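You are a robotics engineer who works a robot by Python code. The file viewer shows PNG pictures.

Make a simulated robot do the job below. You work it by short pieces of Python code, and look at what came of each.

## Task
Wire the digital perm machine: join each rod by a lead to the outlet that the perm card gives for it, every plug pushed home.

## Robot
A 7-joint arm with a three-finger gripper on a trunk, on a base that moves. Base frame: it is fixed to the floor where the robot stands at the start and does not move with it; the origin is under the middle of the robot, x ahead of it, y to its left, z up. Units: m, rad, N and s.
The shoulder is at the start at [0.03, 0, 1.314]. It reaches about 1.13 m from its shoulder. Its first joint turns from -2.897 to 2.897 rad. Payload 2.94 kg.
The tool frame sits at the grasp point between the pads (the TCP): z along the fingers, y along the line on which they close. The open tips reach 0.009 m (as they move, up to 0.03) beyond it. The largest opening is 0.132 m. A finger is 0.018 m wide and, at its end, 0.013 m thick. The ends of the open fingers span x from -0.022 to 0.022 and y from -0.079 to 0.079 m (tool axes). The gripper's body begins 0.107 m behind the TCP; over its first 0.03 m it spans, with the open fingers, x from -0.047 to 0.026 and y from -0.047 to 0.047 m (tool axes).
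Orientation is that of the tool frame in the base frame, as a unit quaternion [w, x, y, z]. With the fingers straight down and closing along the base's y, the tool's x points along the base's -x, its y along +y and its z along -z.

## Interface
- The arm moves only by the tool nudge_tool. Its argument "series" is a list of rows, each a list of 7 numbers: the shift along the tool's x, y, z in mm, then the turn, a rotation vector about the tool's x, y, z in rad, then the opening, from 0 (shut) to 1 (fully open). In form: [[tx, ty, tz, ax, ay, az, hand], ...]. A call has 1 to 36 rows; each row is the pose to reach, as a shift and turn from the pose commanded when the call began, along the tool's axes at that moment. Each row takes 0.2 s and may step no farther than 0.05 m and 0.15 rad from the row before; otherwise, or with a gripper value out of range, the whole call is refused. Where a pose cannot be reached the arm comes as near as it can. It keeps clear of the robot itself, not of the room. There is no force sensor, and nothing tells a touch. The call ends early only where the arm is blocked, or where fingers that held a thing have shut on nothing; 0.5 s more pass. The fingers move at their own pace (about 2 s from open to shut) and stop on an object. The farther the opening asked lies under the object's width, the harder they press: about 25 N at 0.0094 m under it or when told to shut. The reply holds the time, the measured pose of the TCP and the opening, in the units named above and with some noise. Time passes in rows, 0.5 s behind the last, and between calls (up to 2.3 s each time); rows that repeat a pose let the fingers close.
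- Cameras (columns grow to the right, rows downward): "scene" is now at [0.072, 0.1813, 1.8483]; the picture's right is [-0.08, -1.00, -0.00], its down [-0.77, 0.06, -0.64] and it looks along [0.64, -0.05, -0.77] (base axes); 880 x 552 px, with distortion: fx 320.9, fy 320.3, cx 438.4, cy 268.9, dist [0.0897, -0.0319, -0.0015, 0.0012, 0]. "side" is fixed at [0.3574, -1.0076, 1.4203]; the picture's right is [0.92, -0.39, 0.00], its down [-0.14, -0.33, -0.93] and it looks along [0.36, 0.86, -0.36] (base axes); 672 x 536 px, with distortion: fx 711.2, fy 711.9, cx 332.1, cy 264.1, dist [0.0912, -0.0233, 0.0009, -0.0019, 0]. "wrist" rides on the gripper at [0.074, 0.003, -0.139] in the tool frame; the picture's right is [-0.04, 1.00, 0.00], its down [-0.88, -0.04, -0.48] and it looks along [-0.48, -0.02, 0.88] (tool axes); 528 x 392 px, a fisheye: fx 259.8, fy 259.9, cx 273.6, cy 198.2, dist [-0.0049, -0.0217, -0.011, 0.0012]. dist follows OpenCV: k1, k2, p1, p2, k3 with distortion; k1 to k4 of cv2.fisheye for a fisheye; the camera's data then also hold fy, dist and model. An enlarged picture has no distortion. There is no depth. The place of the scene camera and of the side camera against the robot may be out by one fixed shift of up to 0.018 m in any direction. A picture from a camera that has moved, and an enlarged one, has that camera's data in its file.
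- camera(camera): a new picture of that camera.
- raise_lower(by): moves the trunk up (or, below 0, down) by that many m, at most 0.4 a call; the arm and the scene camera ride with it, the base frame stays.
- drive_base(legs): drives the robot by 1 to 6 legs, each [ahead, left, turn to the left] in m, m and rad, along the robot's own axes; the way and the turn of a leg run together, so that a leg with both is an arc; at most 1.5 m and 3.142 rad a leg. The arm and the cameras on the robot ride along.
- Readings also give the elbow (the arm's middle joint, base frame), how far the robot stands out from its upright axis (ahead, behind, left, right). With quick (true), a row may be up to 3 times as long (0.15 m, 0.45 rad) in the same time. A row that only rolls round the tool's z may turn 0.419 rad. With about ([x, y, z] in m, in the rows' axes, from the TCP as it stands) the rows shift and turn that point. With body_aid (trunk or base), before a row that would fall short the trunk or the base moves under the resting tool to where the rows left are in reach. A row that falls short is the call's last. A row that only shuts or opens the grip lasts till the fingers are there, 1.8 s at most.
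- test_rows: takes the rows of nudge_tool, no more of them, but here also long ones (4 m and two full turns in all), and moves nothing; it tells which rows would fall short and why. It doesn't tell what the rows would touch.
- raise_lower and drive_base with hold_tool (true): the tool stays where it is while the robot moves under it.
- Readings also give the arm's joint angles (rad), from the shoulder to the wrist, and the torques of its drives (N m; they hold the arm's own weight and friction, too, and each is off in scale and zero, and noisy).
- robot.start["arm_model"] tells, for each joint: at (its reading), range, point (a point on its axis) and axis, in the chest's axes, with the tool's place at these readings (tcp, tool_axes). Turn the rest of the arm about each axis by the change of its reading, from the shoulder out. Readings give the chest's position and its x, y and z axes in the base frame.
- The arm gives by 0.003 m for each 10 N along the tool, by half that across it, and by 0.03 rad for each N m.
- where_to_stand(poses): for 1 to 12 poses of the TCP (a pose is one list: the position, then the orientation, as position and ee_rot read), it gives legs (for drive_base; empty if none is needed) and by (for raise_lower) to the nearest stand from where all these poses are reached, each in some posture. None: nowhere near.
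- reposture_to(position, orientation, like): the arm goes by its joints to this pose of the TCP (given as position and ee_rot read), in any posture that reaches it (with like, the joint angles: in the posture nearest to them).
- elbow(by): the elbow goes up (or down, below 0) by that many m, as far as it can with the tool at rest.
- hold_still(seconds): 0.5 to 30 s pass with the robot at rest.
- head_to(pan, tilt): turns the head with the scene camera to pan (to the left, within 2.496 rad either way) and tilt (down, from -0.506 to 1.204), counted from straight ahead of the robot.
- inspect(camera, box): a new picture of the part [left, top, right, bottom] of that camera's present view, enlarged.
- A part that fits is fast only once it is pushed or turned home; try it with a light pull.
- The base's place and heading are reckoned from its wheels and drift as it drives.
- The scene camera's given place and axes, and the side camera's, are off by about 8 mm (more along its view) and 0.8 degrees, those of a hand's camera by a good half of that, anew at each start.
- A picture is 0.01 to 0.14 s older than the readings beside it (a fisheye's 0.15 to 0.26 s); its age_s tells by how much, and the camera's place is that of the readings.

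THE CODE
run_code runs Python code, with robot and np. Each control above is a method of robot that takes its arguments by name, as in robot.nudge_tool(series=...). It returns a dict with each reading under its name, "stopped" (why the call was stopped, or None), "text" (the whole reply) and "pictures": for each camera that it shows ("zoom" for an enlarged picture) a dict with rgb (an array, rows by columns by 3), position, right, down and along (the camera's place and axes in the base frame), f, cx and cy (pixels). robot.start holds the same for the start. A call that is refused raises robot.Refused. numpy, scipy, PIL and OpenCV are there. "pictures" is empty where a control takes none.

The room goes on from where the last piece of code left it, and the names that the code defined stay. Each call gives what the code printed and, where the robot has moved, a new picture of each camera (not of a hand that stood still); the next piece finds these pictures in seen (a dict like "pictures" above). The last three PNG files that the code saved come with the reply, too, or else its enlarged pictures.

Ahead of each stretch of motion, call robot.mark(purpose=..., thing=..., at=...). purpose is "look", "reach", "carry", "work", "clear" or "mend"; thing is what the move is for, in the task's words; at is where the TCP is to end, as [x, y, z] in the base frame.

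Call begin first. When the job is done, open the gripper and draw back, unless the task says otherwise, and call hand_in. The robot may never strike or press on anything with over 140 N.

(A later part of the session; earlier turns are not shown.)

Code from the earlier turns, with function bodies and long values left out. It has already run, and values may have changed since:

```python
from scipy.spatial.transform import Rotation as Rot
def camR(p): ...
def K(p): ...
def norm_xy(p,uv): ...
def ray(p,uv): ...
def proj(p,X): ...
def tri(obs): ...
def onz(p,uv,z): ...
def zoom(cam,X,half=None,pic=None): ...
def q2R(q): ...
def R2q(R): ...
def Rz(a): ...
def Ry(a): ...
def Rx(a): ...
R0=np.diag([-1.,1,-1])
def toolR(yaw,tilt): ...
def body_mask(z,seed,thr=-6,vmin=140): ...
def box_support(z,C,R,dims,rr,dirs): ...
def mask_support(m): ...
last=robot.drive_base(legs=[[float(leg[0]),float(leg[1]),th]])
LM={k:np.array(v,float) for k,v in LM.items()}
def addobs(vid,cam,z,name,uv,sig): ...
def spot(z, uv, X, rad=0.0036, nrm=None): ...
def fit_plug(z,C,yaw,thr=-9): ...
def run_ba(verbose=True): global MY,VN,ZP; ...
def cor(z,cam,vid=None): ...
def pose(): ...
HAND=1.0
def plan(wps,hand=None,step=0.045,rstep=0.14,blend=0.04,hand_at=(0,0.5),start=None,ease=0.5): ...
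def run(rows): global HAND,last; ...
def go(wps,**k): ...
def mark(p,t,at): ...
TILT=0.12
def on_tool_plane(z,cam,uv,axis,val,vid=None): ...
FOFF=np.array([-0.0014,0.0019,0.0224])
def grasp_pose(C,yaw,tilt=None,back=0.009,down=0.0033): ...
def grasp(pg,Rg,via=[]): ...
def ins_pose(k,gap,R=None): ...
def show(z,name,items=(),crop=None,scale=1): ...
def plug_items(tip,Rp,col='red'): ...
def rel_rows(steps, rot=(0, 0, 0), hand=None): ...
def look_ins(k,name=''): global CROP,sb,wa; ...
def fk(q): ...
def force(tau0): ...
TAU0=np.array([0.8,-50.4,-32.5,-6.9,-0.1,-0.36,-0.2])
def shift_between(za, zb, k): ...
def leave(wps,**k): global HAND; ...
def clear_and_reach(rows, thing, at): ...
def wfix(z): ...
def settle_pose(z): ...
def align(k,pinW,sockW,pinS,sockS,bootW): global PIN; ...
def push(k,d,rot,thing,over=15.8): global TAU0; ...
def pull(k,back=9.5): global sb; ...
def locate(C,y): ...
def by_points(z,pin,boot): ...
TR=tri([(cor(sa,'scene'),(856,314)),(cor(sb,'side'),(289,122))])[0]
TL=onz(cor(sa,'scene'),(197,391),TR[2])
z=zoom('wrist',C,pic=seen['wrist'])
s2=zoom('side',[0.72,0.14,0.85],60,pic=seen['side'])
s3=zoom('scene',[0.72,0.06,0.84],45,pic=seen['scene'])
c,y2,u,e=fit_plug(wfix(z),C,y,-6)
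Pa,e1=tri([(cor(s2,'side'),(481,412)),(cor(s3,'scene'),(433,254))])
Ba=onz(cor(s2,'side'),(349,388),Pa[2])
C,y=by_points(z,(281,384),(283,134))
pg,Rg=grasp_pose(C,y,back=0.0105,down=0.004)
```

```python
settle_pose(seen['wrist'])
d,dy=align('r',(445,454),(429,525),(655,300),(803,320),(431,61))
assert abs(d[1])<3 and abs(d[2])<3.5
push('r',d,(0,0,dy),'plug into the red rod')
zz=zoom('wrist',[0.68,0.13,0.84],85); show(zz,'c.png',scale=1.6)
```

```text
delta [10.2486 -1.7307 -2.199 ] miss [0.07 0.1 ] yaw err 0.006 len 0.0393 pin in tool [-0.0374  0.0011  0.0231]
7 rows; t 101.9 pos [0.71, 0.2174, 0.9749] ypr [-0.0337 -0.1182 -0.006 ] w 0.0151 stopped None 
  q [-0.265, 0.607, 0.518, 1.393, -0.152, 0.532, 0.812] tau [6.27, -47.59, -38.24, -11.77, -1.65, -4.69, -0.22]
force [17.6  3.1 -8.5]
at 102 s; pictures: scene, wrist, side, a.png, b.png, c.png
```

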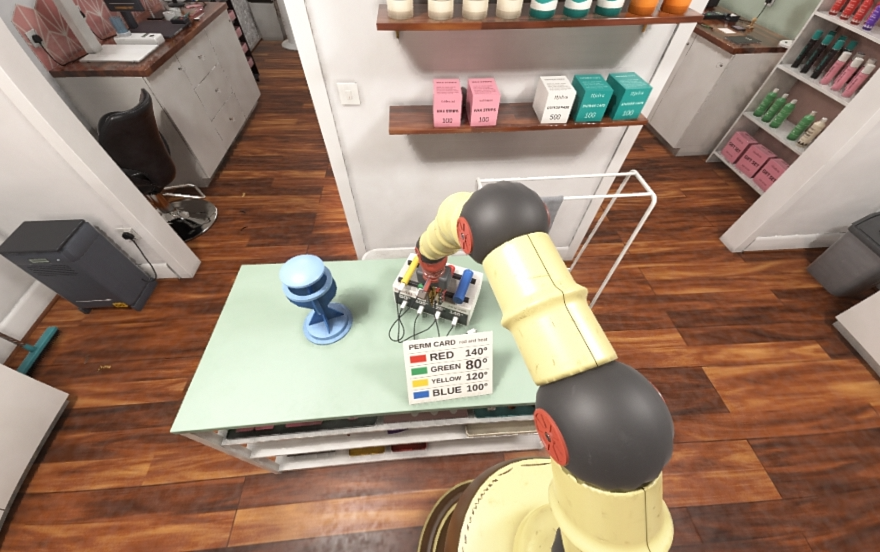

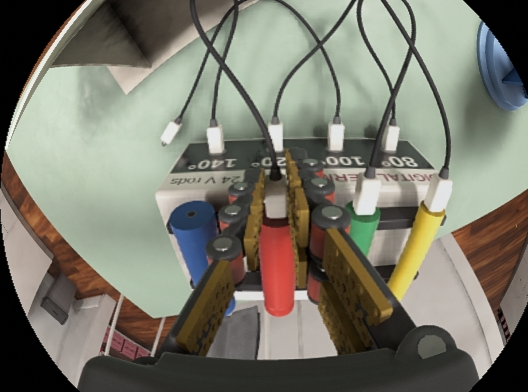

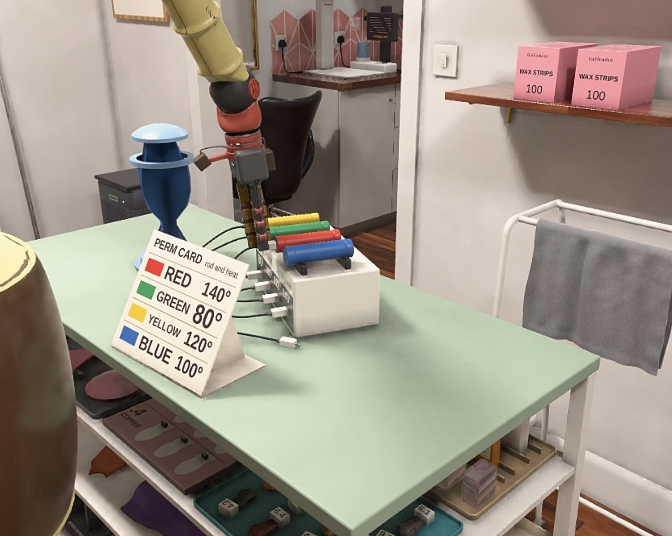

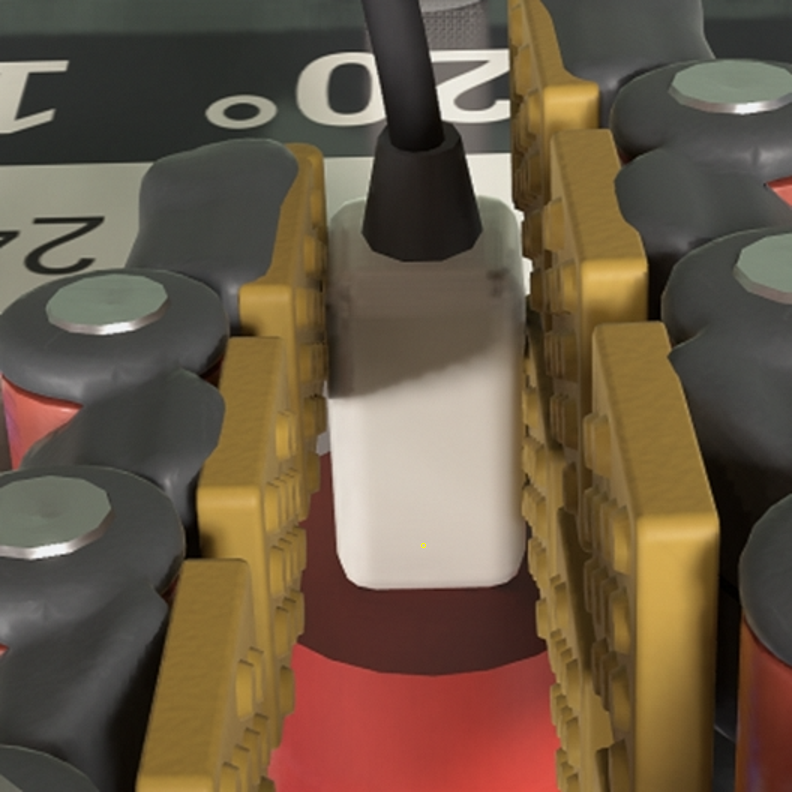

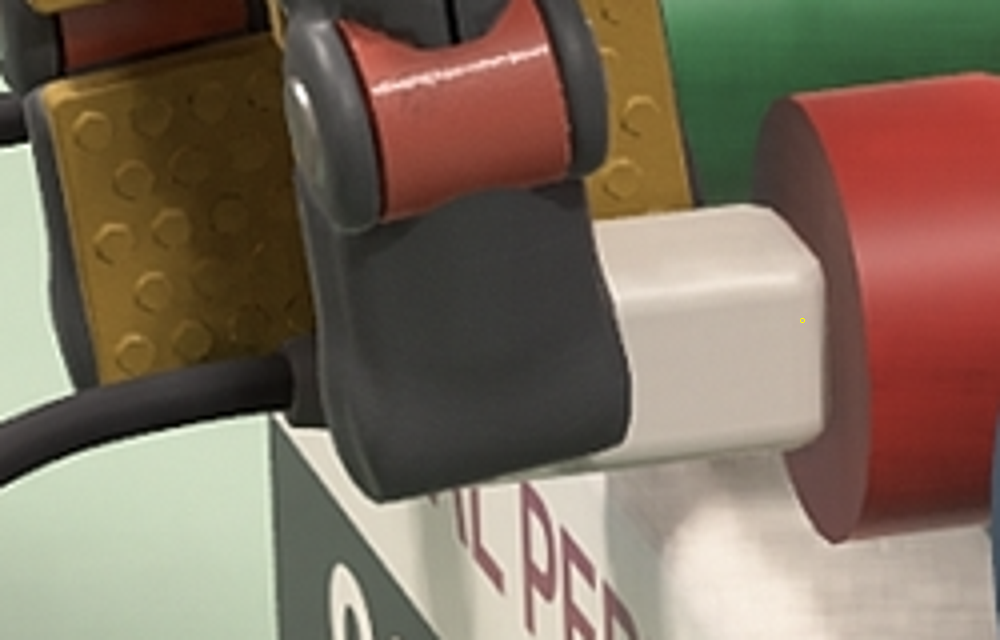

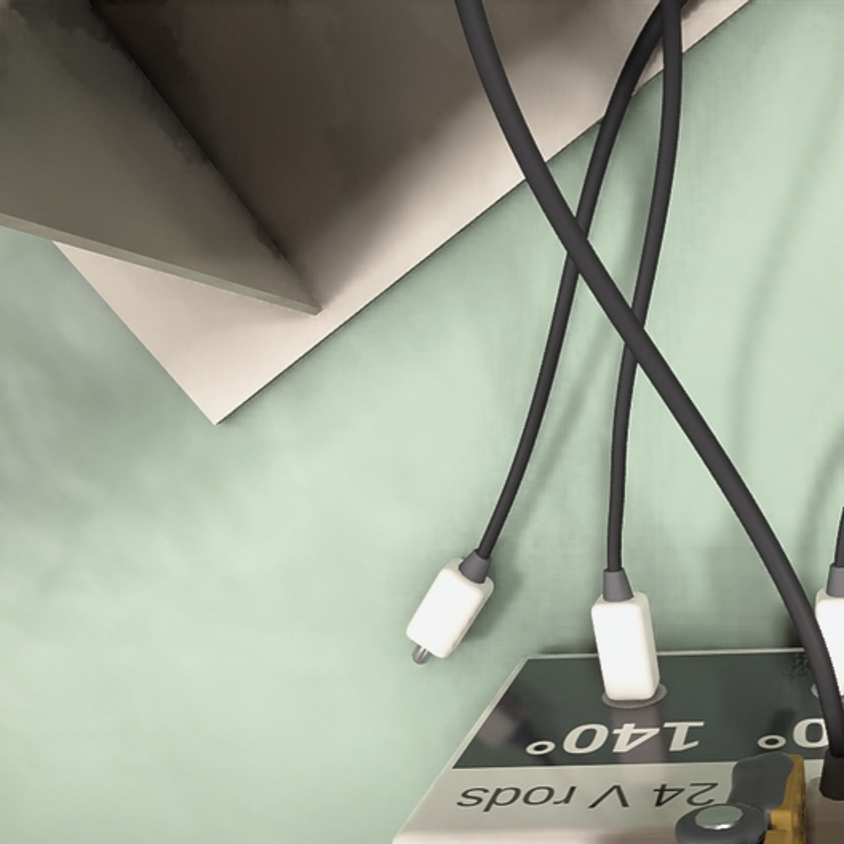

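```python
settle_pose(seen['wrist']); p,R=pose()
k1=zoom('wrist',p+R@[0.022,0.02,0.0],40,pic=seen['wrist'])
k2=zoom('wrist',[0.722,0.10,0.82],35,pic=seen['wrist'])
k3=zoom('side',[0.735,0.10,0.86],62,pic=seen['side'])
M=Rz(MY); o=LM['140'].copy(); o[2]=0
it=[(np.array([o+M@[0,-h,0.808],o+M@[0,-h,0.92]]),c) for h,c in((0.04,'red'),(0.045,'blue'),(0.05,'green'))]+[(np.array([o+M@[0,-h,0.808],o+M@[0.15,-h,0.808]]),c) for h,c in((0.04,'red'),(0.045,'blue'),(0.05,'green'))]
it+=plug_items(np.array([0.7336,0.0698,ZP]),Rz(-0.78))
show(wfix(k1),'a.png',scale=1.5); show(wfix(k2),'b.png',it,scale=1.5); show(cor(k3,'side'),'c.png',it,scale=1.5)
```

```text
at 102 s; pictures: a.png, b.png, c.png
```

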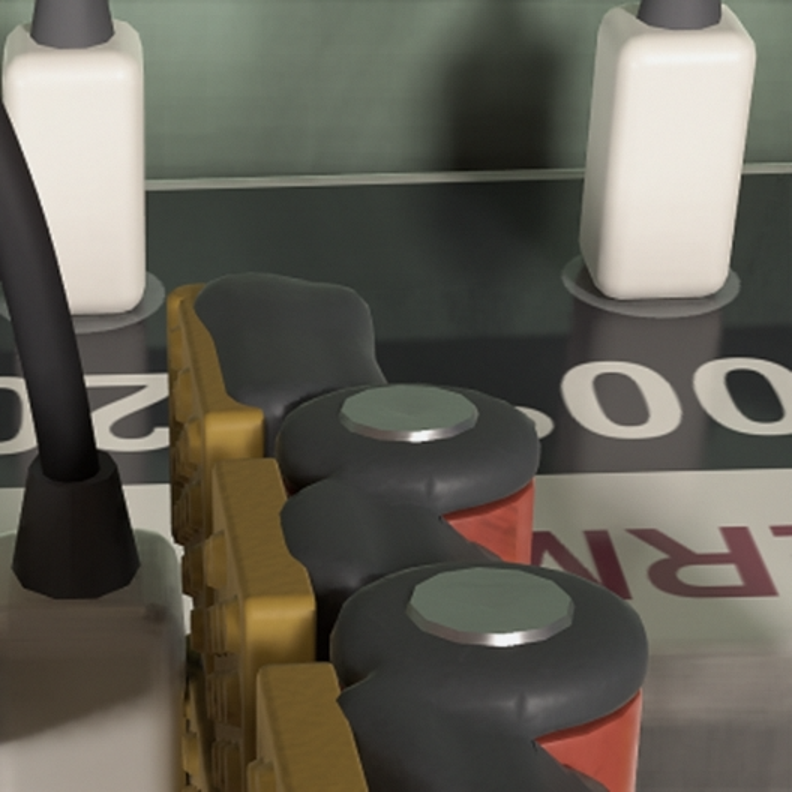

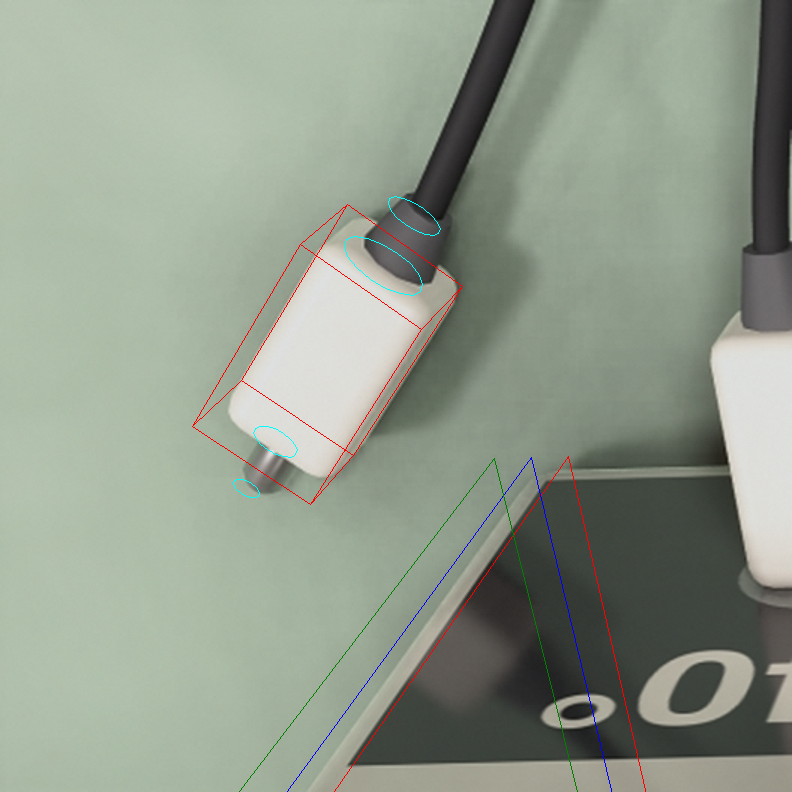

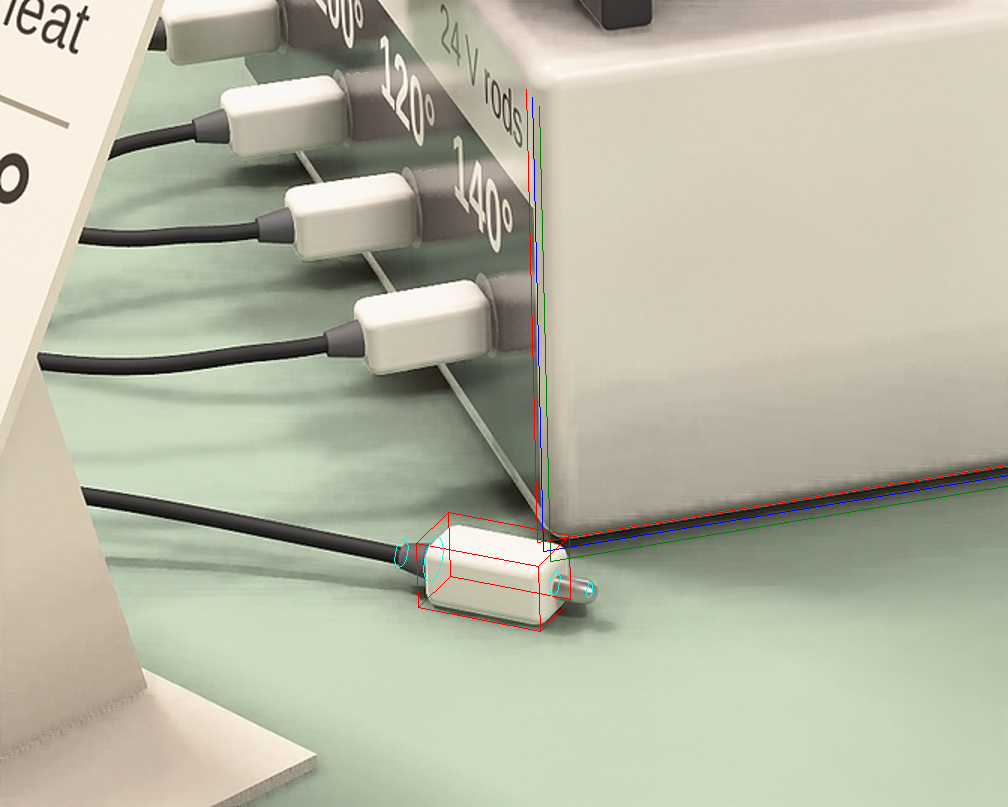

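```python
def boxpts(lo,hi,st=0.004):
    ax=[np.linspace(a,b,max(2,int((b-a)/st)+1)) for a,b in zip(lo,hi)]
    G=np.stack(np.meshgrid(*ax,indexing='ij'),-1); m=np.ones(G.shape[:3],bool); m[1:-1,1:-1,1:-1]=False; return G[m]
def hand_pts(w):
    P=[]
    for sgn,xs in((1,(-.013,.013)),(-1,(0,))):
        for x in xs:
            f=[boxpts((x-.0098,w/2,-.085),(x+.0098,w/2+.0135,-.002),.003),boxpts((x-.009,w/2+.001,-.002),(x+.009,w/2+.010,0),.003)]
            a=np.linspace(0,2*np.pi,16)
            for h in(.029,.053,.077): f.append(np.array([[x+dx,w/2+.0125+.0077*np.cos(t),-h+.0077*np.sin(t)] for dx in np.linspace(-.0105,.0105,7) for t in a]))
            for s in np.linspace(0,1,8): f.append(boxpts((x-.009,(w/2+.004)*(1-s)+.023*s,-.08-.052*s),(x+.009,(w/2+.019)*(1-s)+.038*s,-.079-.052*s)))
            P.append(np.concatenate(f)*[1,sgn,1])
    P+=[boxpts((-.026,-.047,-.205),(.026,.047,-.136)),boxpts((-.047,-.022,-.195),(-.026,.022,-.145)),boxpts((.06,-.013,-.2),(.097,.02,-.165))]
    return np.concatenate(P)
def sd_box(P,lo,hi,r=0):
    c=(np.array(lo)+hi)/2;h=(np.array(hi)-lo)/2-r;q=abs(P-c)-h
    return np.linalg.norm(np.maximum(q,0),axis=1)+np.minimum(q.max(1),0)-r
e1_=(TL-TR)/np.linalg.norm(TL-TR); BR=np.array([0.535,-0.025,0.81]); e2_=BR-TR; e2_-=e1_*(e2_@e1_); e2_/=np.linalg.norm(e2_); RC=np.stack([e1_,e2_,np.cross(e1_,e2_)],1)
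def clearance(T,R,w):
    P=T+hand_pts(w)@R.T; Q=(P-o)@M
    rr=np.hypot(Q[:,1],Q[:,2]-LM['b'][2])-0.0205
    return {'machine':sd_box(Q,(0,-.046,.8),(.16,.24,.925),.004).min(),'rod':(np.hypot(np.maximum(rr,0),np.maximum(-Q[:,0],0))+np.minimum(np.maximum(rr,-Q[:,0]),0)).min(),
      'O4':sd_box(Q,(-.036,-.008,.839),(0,.008,.856)).min(),'card':sd_box((P-TR)@RC,(0,0,-.003),(.26,.22,.003)).min(),'table':P[:,2].min()-(ZP-.008)}
CA=np.array([0.7162,0.0870,ZP]); ya=-0.78
def scoop(flip,roll,tilt,back,gap,w,down):
    R=Rz(ya)@Rx(roll)@Ry(-tilt)@R0@(Rz(np.pi) if flip else np.eye(3))
    return CA+Rz(ya)@[-back,0.008+gap-w/2,-down],R
for args in [(0,.13,.05,.011,.002,.024,.002),(0,.16,.03,.011,.002,.024,.002),(1,.06,.12,.011,.003,.026,.003),(1,.08,.15,.012,.003,.026,.002),(1,.1,.12,.011,.003,.026,.002),(1,.06,.2,.012,.003,.026,.002)]:
    T,R_=scoop(*args); print(args,{k:round(v*1000,1) for k,v in clearance(T,R_,args[5]).items()})
```

```text
(0, 0.13, 0.05, 0.011, 0.002, 0.024, 0.002) {'machine': np.float64(1.2), 'rod': np.float64(17.6), 'O4': np.float64(12.5), 'card': np.float64(13.3), 'table': np.float64(2.7)}
(0, 0.16, 0.03, 0.011, 0.002, 0.024, 0.002) {'machine': np.float64(2.1), 'rod': np.float64(21.8), 'O4': np.float64(13.6), 'card': np.float64(9.0), 'table': np.float64(2.2)}
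(1, 0.06, 0.12, 0.011, 0.003, 0.026, 0.003) {'machine': np.float64(1.5), 'rod': np.float64(8.2), 'O4': np.float64(17.5), 'card': np.float64(21.2), 'table': np.float64(1.0)}
(1, 0.08, 0.15, 0.012, 0.003, 0.026, 0.002) {'machine': np.float64(3.2), 'rod': np.float64(10.8), 'O4': np.float64(16.7), 'card': np.float64(15.3), 'table': np.float64(0.9)}
(1, 0.1, 0.12, 0.011, 0.003, 0.026, 0.002) {'machine': np.float64(2.3), 'rod': np.float64(13.5), 'O4': np.float64(18.4), 'card': np.float64(14.0), 'table': np.float64(1.1)}
(1, 0.06, 0.2, 0.012, 0.003, 0.026, 0.002) {'machine': np.float64(3.9), 'rod': np.float64(8.1), 'O4': np.float64(15.3), 'card': np.float64(15.4), 'table': np.float64(0.3)}
at 102 s; pictures: none, as the robot has not moved
```

```python
for args in [(0,.08,.05,.026,.003,.028,.003),(0,.12,.03,.028,.003,.026,.002),(0,.12,.03,.032,.003,.026,.002),(0,.08,.03,.032,.003,.026,.003),(0,.1,.0,.030,.003,.026,.003),(0,.1,.0,.034,.003,.026,.003),(0,.1,.0,.030,.002,.026,.003)]:
    T,R_=scoop(*args); print(args,{k:float(round(v*1000,1)) for k,v in clearance(T,R_,args[5]).items()})
```

```text
(0, 0.08, 0.05, 0.026, 0.003, 0.028, 0.003) {'machine': 1.8, 'rod': 11.8, 'O4': 0.8, 'card': 16.2, 'table': 2.6}
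(0, 0.12, 0.03, 0.028, 0.003, 0.026, 0.002) {'machine': 3.7, 'rod': 16.3, 'O4': 2.6, 'card': 10.6, 'table': 3.0}
(0, 0.12, 0.03, 0.032, 0.003, 0.026, 0.002) {'machine': 6.7, 'rod': 16.3, 'O4': 2.6, 'card': 9.2, 'table': 3.0}
(0, 0.08, 0.03, 0.032, 0.003, 0.026, 0.003) {'machine': 5.8, 'rod': 11.0, 'O4': 1.6, 'card': 16.5, 'table': 2.9}
(0, 0.1, 0.0, 0.03, 0.003, 0.026, 0.003) {'machine': 4.1, 'rod': 13.5, 'O4': 1.7, 'card': 15.5, 'table': 2.7}
(0, 0.1, 0.0, 0.034, 0.003, 0.026, 0.003) {'machine': 7.0, 'rod': 13.5, 'O4': 1.6, 'card': 14.2, 'table': 2.7}
(0, 0.1, 0.0, 0.03, 0.002, 0.026, 0.003) {'machine': 4.7, 'rod': 14.5, 'O4': 2.6, 'card': 14.6, 'table': 2.7}
at 102 s; pictures: none, as the robot has not moved
```

```python
Tg,Rg=scoop(0,.15,.02,.011,.0012,.024,.002)
Lft=Rz(ya)[:,1]
pre=Tg-Rg@FOFF+[0,0,0.023]-Lft*0.005
wps=[((0.695,0.15,1.035),Rz(-0.4)@Rx(0.06)@Ry(-0.07)@R0),(pre+[0,0,0.10]-Lft*0.018,Rg),(pre,Rg)]
def check(rows,start):
    p0,R0_=start; out={}
    prev=np.zeros(7); prev[6]=rows[0][6]
    for r in rows:
        for f in(0.33,0.66,1):
            q=prev+(np.array(r)-prev)*f; Rr=R0_@Rot.from_rotvec(q[3:6]).as_matrix(); T=p0+R0_@q[:3]/1000+Rr@FOFF
            for k,v in clearance(T,Rr,q[6]*.132).items(): out[k]=min(out.get(k,1e9),float(round(v*1000,1)))
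        prev=np.array(r)
    return out
p,R=pose(); h=HAND
rows=leave(wps,hand=0.024/0.132,hand_at=(0.35,0.55),step=0.035); HAND=h
cl=check(rows,(p+Rz(MY)@[-0.0035,0,0],R)); print(cl)
if min(cl.values())>6 and pull('r'):
    rows=leave(wps,hand=0.024/0.132,hand_at=(0.35,0.55),step=0.035)
    clear_and_reach(rows,'free plug of the lead for the blue rod',Tg-Rg@FOFF)
```

```text
{'machine': 7.5, 'rod': 17.5, 'O4': 20.6, 'card': 9.1, 'table': 25.5}
2 rows; t 102.5 pos [0.7096, 0.2174, 0.9745] ypr [-0.038  -0.1321 -0.0015] w 0.0151 stopped None 
  q [-0.274, 0.595, 0.527, 1.407, -0.171, 0.515, 0.838] tau [0.31, -42.59, -29.81, -6.14, 0.43, 0.26, -0.47]
pull [-3.5 -0.2  0.3] (np.float64(0.0), np.int64(1), 0.99)
1 rows; t 103.8 pos [0.706, 0.2164, 0.9738] ypr [-0.0378 -0.1321 -0.0035] w 0.0281 stopped None 
  q [-0.278, 0.588, 0.532, 1.414, -0.18, 0.51, 0.852] tau [0.8, -45.53, -32.17, -7.37, -0.12, -0.62, -0.16]
12 rows; t 106.7 pos [0.6987, 0.085, 0.8576] ypr [-0.785  -0.0168  0.1477] w 0.024 stopped None 
  q [-0.045, 0.63, 0.71, 1.477, 0.206, 0.178, 1.012] tau [1.01, -43.08, -28.09, -4.43, 0.1, -0.79, -0.24]
at 107 s; pictures: scene, wrist, side, 320_zoom.png, 323_zoom.png
```

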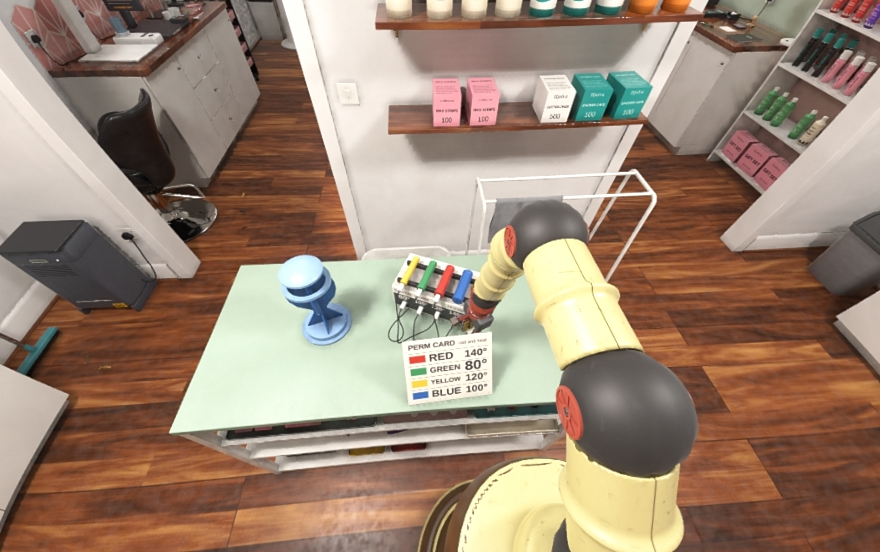

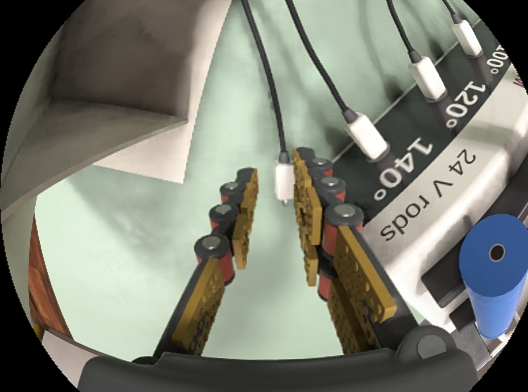

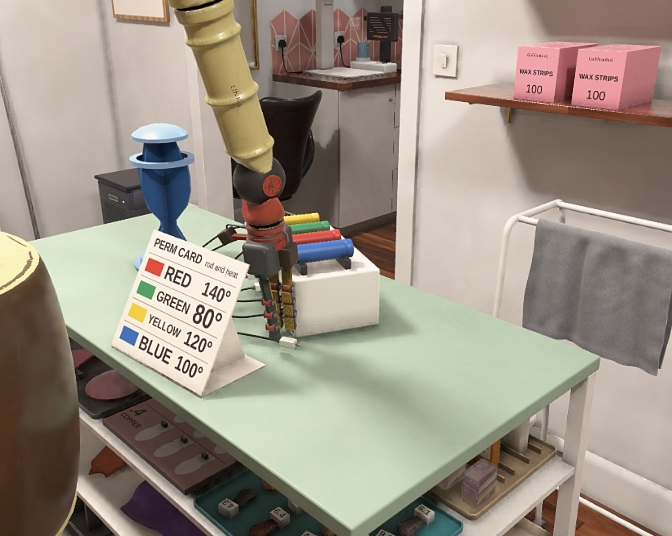

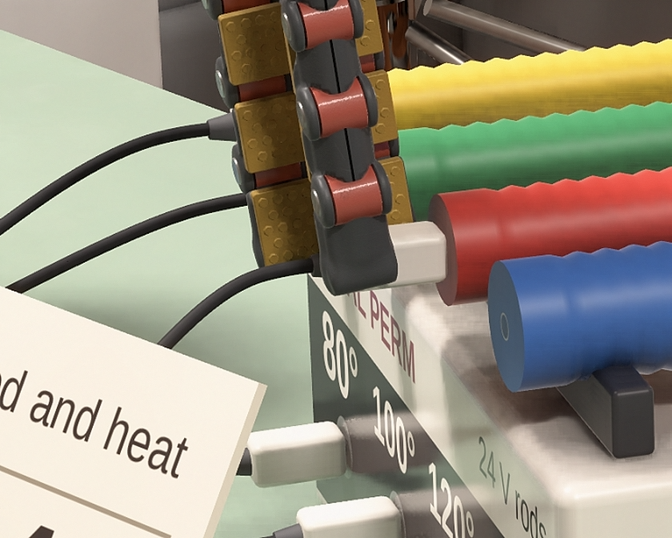

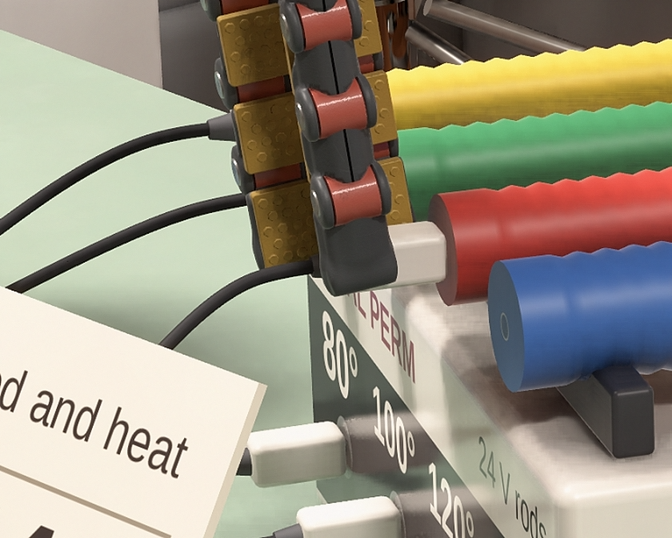

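```python
print(settle_pose(seen['wrist']))
z=zoom('wrist',CA,pic=seen['wrist']); z2_=zoom('wrist',CA+Lft*0.02+[0,0,0.03],75,pic=seen['wrist']); s2=zoom('side',CA+[0.005,0,0.03],55,pic=seen['side'])
c,y2,u,e=fit_plug(wfix(z),CA,ya,-6); print(onz(wfix(z),u,ZP),y2,e,CA,ya)
p,R=pose(); print(clearance(p+R@FOFF,R,last['gripper_width']))
```

```text
[-0.0001 -0.0005  0.0007]
[0.7182 0.0846 0.8158] -0.8045331684922871 2.5100984560583504 [0.7162 0.087  0.8158] -0.78
{'machine': np.float64(0.00851030404371838), 'rod': np.float64(0.03020223679745895), 'O4': np.float64(0.022355687507313607), 'card': np.float64(0.009964770738808228), 'table': np.float64(0.024953911670835716)}
at 107 s; pictures: 328_zoom.png, 329_zoom.png, 330_zoom.png
```

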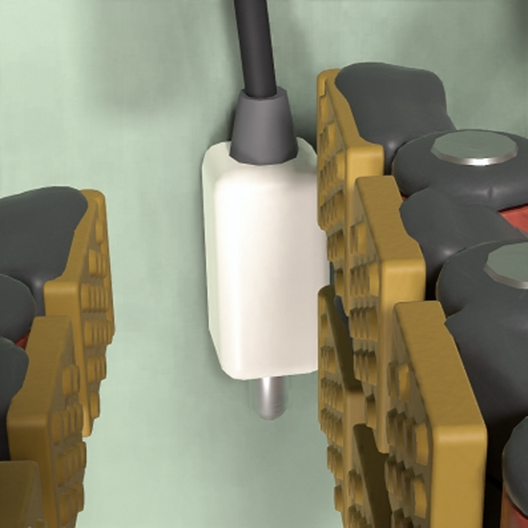

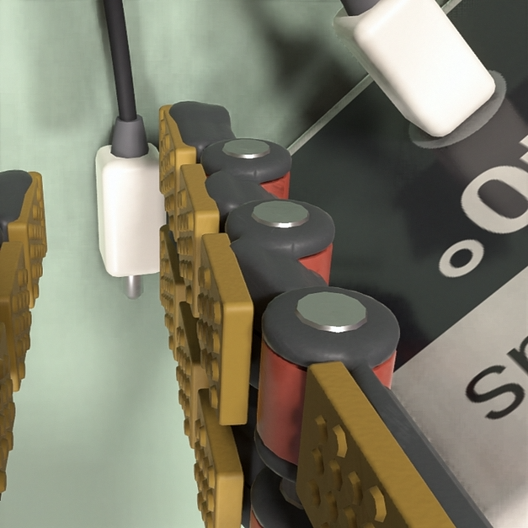

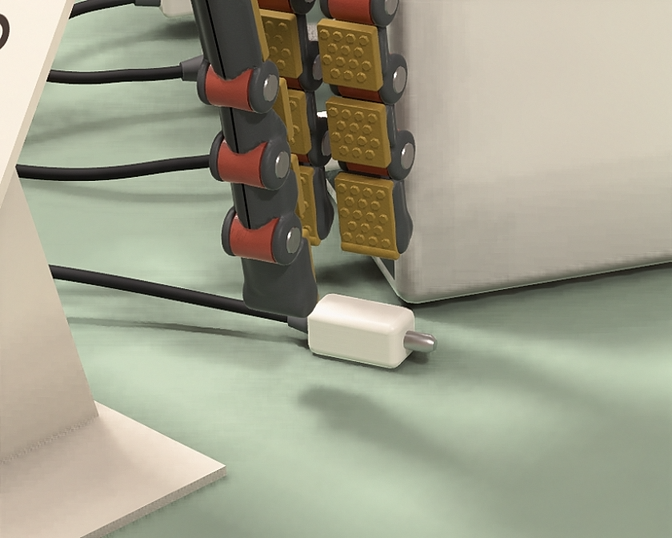

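```python
w_=wfix(z); s_=cor(s2,'side')
Pp,e1=tri([(w_,(271,413)),(s_,(433,342))]); Bb,e2=tri([(w_,(262,95)),(s_,(291,319))]); F1,e3=tri([(w_,(319,289)),(s_,(341,250))])
print(Pp,Bb,F1,e1[0],e2[0],e3[0],np.linalg.norm(Pp-Bb),'F1 tool',R.T@(F1-p),'expected',FOFF+[-0.004,0.012,0])
C,y=by_points(z,(271,413),(264,147))
A=Rz(y).T
print('pad corner rel. plug',A@(F1-C),A@(p+R@(FOFF+[-0.004,0.012,0])-C), 'tri centre',A@((Pp+Bb)/2-C))
oo,dd=ray(w_,(317,71)); oo=R.T@(oo-p); dd=R.T@dd; print('rear corner',oo+dd*(FOFF[2]-oo[2])/dd[2])
```

```text
[0.7342 0.0697 0.8157] [0.7011 0.1021 0.8145] [0.7139 0.0925 0.8391] 2.2187855783706835e-05 0.0002791740516045657 0.0001263820063891687 0.0463419737149557 F1 tool [-0.005   0.0134  0.0211] expected [-0.0054  0.0139  0.0224]
plug [0.7166 0.0869 0.8158] -0.778 len 0.0396
pad corner rel. plug [-0.0059  0.0021  0.0234] [-0.0054  0.0028  0.0221] tri centre [ 0.0014 -0.     -0.0007]
rear corner [0.021  0.0132 0.0224]
at 107 s; pictures: none, as the robot has not moved
```

```python
T0=p+R@FOFF; rows=[]
for a,l,zz_,ro,ti in [(-.001,.0055,-.007,.149,.018),(-.001,.0066,-.013,.149,.018),(-.001,.0064,-.0195,.149,.018),(-.001,.003,-.022,.125,.022),(-.001,-.003,-.0235,.06,.035),(-.001,-.007,-.0243,0,.05)]:
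    Rr=Rz(y)@Rx(ro)@Ry(-ti)@R0; pp=T0+Rz(y)@[a,l,zz_]-Rr@FOFF
    rows.append([float(v) for v in list(R.T@(pp-p)*1000)+list(Rot.from_matrix(R.T@Rr).as_rotvec())+[HAND]])
cl=check(rows,(p,R)); print(cl); rows.append(rows[-1][:6]+[0.0])
t=robot.test_rows(series=rows)['text']; print(t)
if min(cl.values())>1.2 and 'every row' in t:
    mark('reach','free plug of the lead for the blue rod',pp); run(rows)
    p,R=pose(); z=zoom('wrist',p+R@[-0.012,0,0.022]); s2=zoom('side',p+R@[-0.012,0,0.01],45)
```

```text
{'machine': 1.9, 'rod': 13.3, 'O4': 14.3, 'card': 11.1, 'table': 2.9}
every row is in reach
7 rows; t 109.3 pos [0.6951, 0.0833, 0.834] ypr [-0.7732 -0.0528 -0.0023] w 0.0153 stopped None 
  q [-0.087, 0.747, 0.628, 1.421, -0.152, 0.328, 1.386] tau [0.73, -45.05, -28.5, -4.62, -0.02, -0.21, -0.25]
at 109 s; pictures: scene, wrist, side, 334_zoom.png, 336_zoom.png
```

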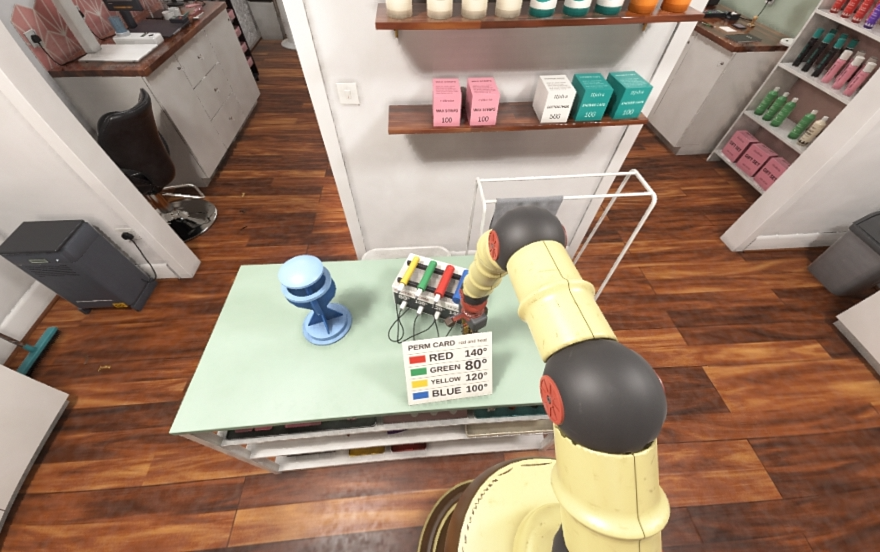

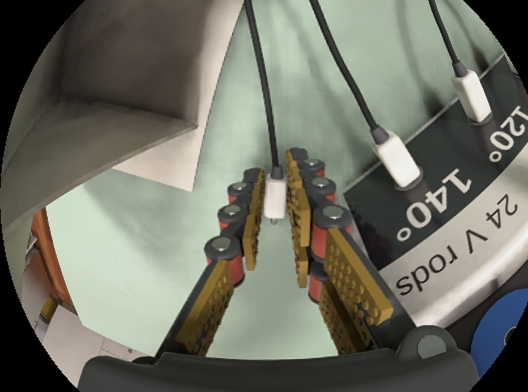

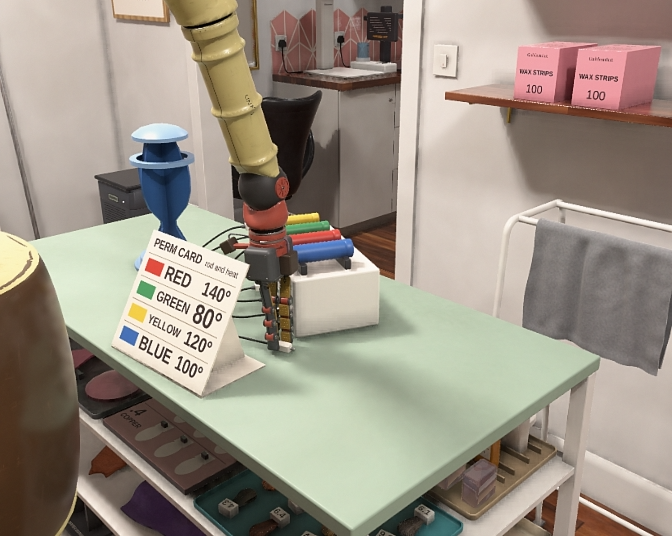

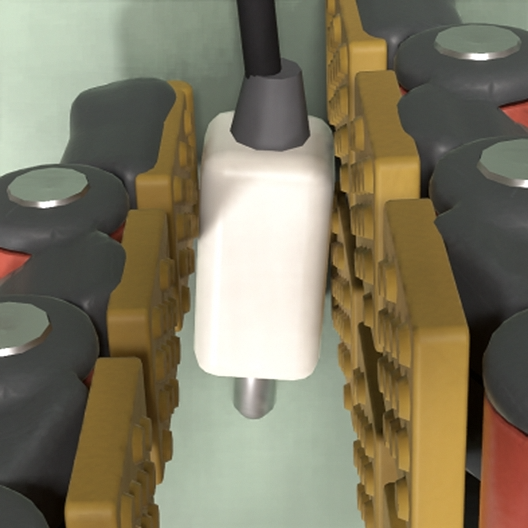

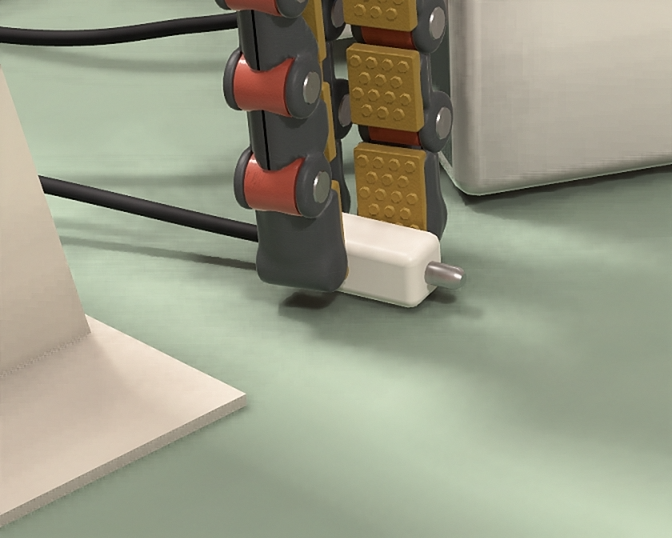

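```python
settle_pose(seen['wrist']); p,R=pose()
Pp,e1=tri([(cor(s2,'side'),(461,278)),(wfix(z),(252,412))]); PIN=R.T@(Pp-p); print(PIN,e1)
C,y=by_points(z,(252,412),(269,134)); dyaw=y-Rot.from_matrix(R@R0.T).as_euler('ZYX')[0]; print(dyaw)
pi,Ri=ins_pose('b',0.010,toolR(MY-dyaw*0.7,0.058))
rows=plan([(p+[-0.002,0.0,0.05],toolR(-0.72,0.052)),((0.683,0.11,0.955),toolR(-0.25,0.055)),(pi+[-0.006,-0.006,0.0],Ri),(pi,Ri)],step=0.028,rstep=0.12,blend=0.025)
cl=check([r[:6]+[0.0153/0.132] for r in rows],(p,R)); print(cl)
t=robot.test_rows(series=rows)['text']; print(t)
if 'every row' in t and min(cl.values())>2:
    mark('carry','lead to the blue rod',pi); run(rows); print(pi)
```

```text
[-0.0362 -0.0014  0.0201] [0.00011158433045885789, 0.00011158433045895467]
plug [0.7037 0.0746 0.8158] -0.861 len 0.039
-0.08767011541076586
{'machine': 10.2, 'rod': 14.0, 'O4': 23.8, 'card': 21.8, 'table': 7.2}
every row is in reach
10 rows; t 111.7 pos [0.6905, 0.1511, 0.9772] ypr [ 0.008  -0.058  -0.0002] w 0.0153 stopped None 
  q [-0.182, 0.525, 0.534, 1.538, -0.063, 0.489, 0.609] tau [0.87, -43.88, -30.8, -6.53, -0.04, -0.37, -0.24]
[0.6897 0.1515 0.9753]
at 112 s; pictures: scene, wrist, side
```

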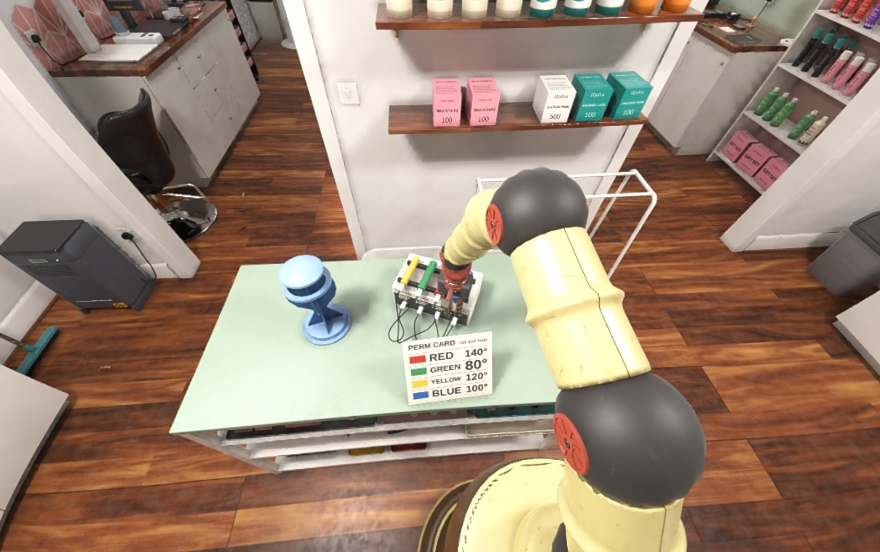

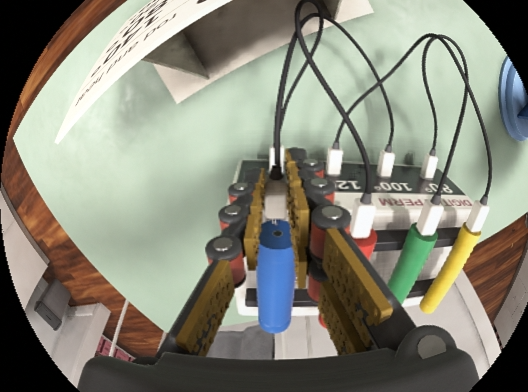

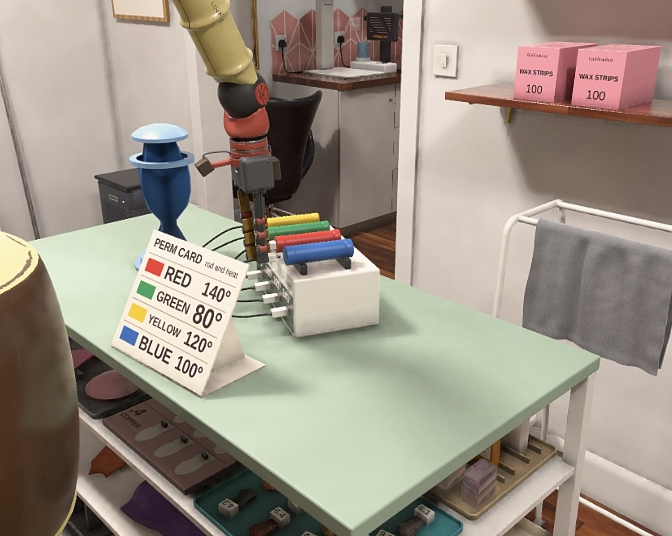

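```python
wa=zoom('wrist',LM['b']-[0.025,0,0],44); sb=zoom('side',LM['b']-[0.02,0,-0.008],50)
u=proj(cor(sb,'side'),LM['b'])[0].round().astype(int); CROP=(u[0]-225,u[1]-80,u[0]+35,u[1]+80)
show(cor(wa,'wrist'),'a.png',[(LM['b'],'yellow')],None,1.5); show(cor(sb,'side'),'b.png',[(LM['b'],'yellow'),(LM['b']-Rz(MY)[:,0]*0.058,'yellow')],CROP,4)
```

```text
at 112 s; pictures: a.png, b.png
```

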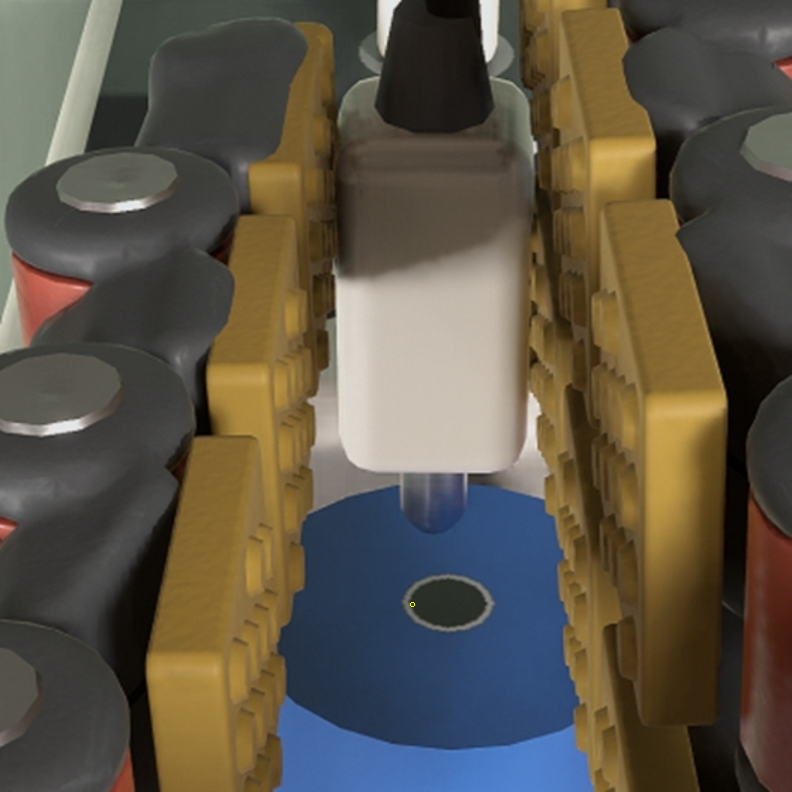

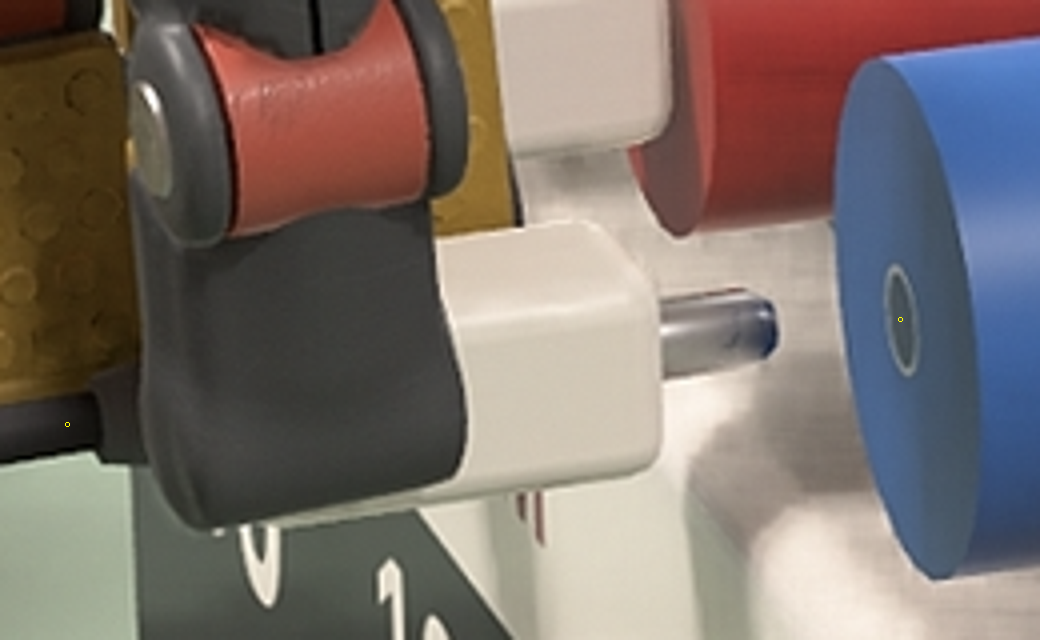

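```python
settle_pose(seen['wrist'])
d,dy=align('b',(434,525),(448,603),(774,323),(902,320),(434,108))
assert abs(d[1])<3 and abs(d[2])<3 and abs(dy)<0.06
push('b',d,(0,0.005,dy),'plug into the blue rod')
```

```text
delta [ 9.4927  1.4347 -1.4203] miss [0.13 0.26] yaw err -0.021 len 0.0397 pin in tool [-0.0377  0.0001  0.0214]
7 rows; t 113.3 pos [0.7086, 0.1515, 0.9738] ypr [-0.012  -0.04    0.0002] w 0.0153 stopped None 
  q [-0.159, 0.581, 0.508, 1.475, -0.035, 0.545, 0.583] tau [3.89, -47.49, -39.29, -12.59, -0.97, -5.84, -0.3]
force [ 18.4   5.7 -10.5]
at 113 s; pictures: scene, wrist, side, a.png, b.png
```

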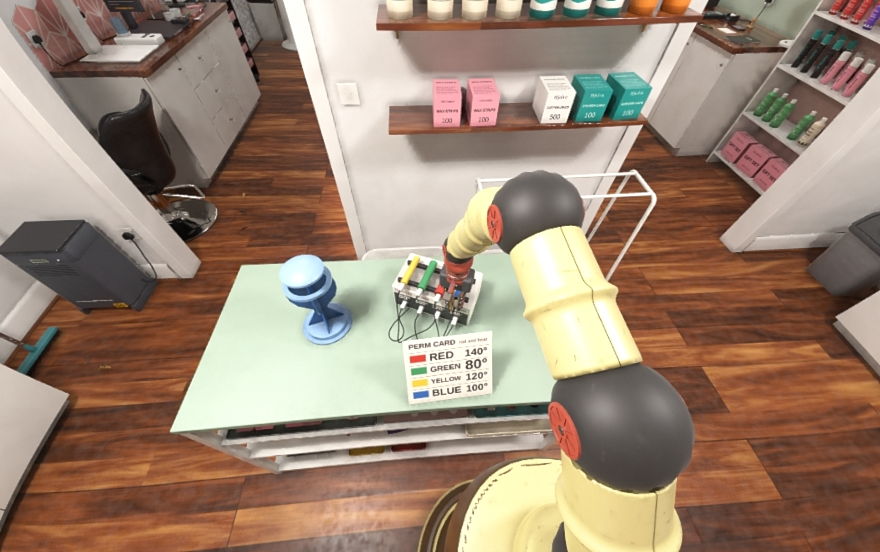

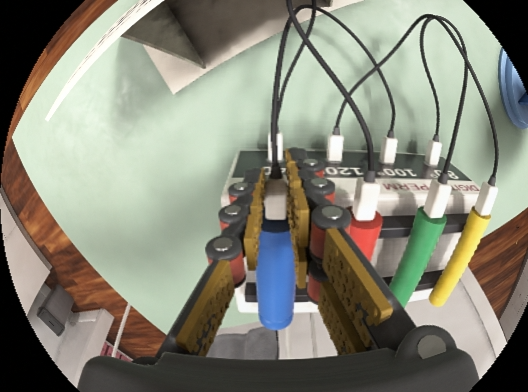

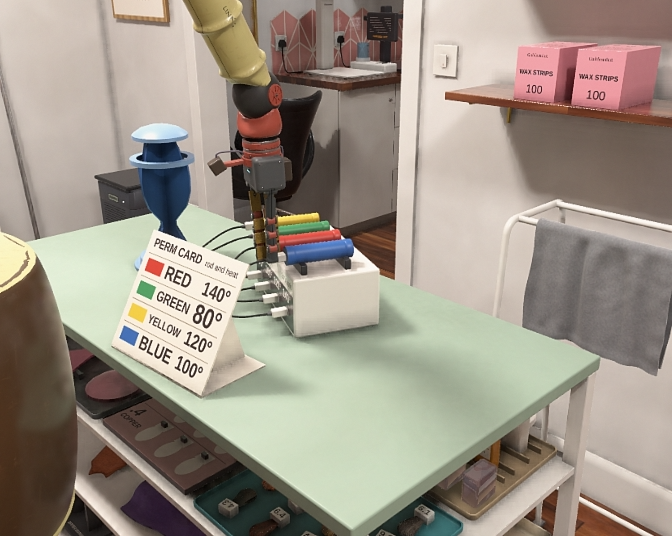

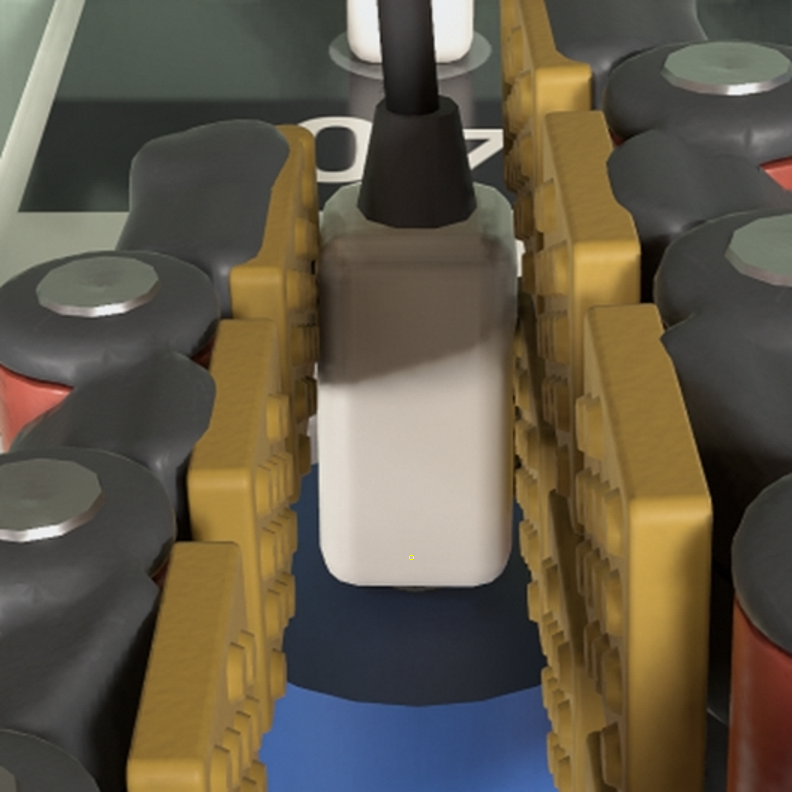

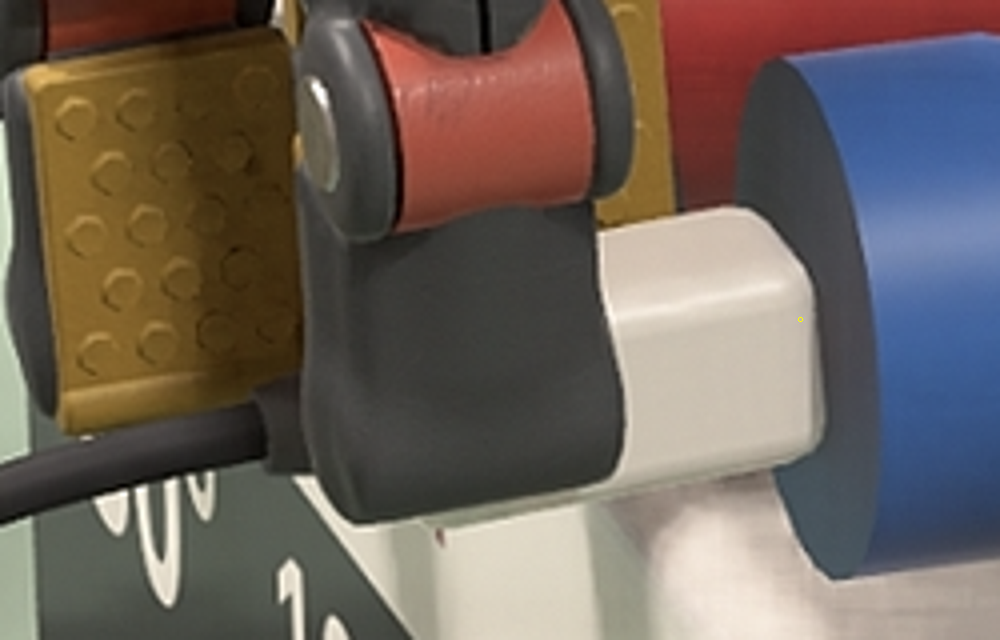

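```python
settle_pose(seen['wrist']); p,R=pose(); s_before=zoom('side',LM['b']-[0.02,0,-0.008],50)
PIN=R.T@(LM['b']+[-0.0005,0,-0.0003]-p)
mark('mend','plug into the blue rod',p+[0.001,0,0.002])
rows=rel_rows([(-3.5,-0.3,0.7)],rot=(0,0.025,0))+rel_rows([(-3.5,-0.5,1.2)],rot=(0,0.062,0))+rel_rows([(-1,-0.5,1.4),(0,-0.5,1.4)],rot=(0,0.066,0))
run(rows); print(force(TAU0))
```

```text
4 rows; t 114.2 pos [0.7099, 0.1509, 0.9761] ypr [-0.008   0.03    0.0019] w 0.0153 stopped None 
  q [-0.141, 0.613, 0.482, 1.436, 0.03, 0.632, 0.51] tau [3.91, -50.13, -40.39, -12.69, -0.91, -5.73, -0.41]
[17.1  4.9 -6.7]
at 114 s; pictures: scene, wrist, side, 352_zoom.png
```

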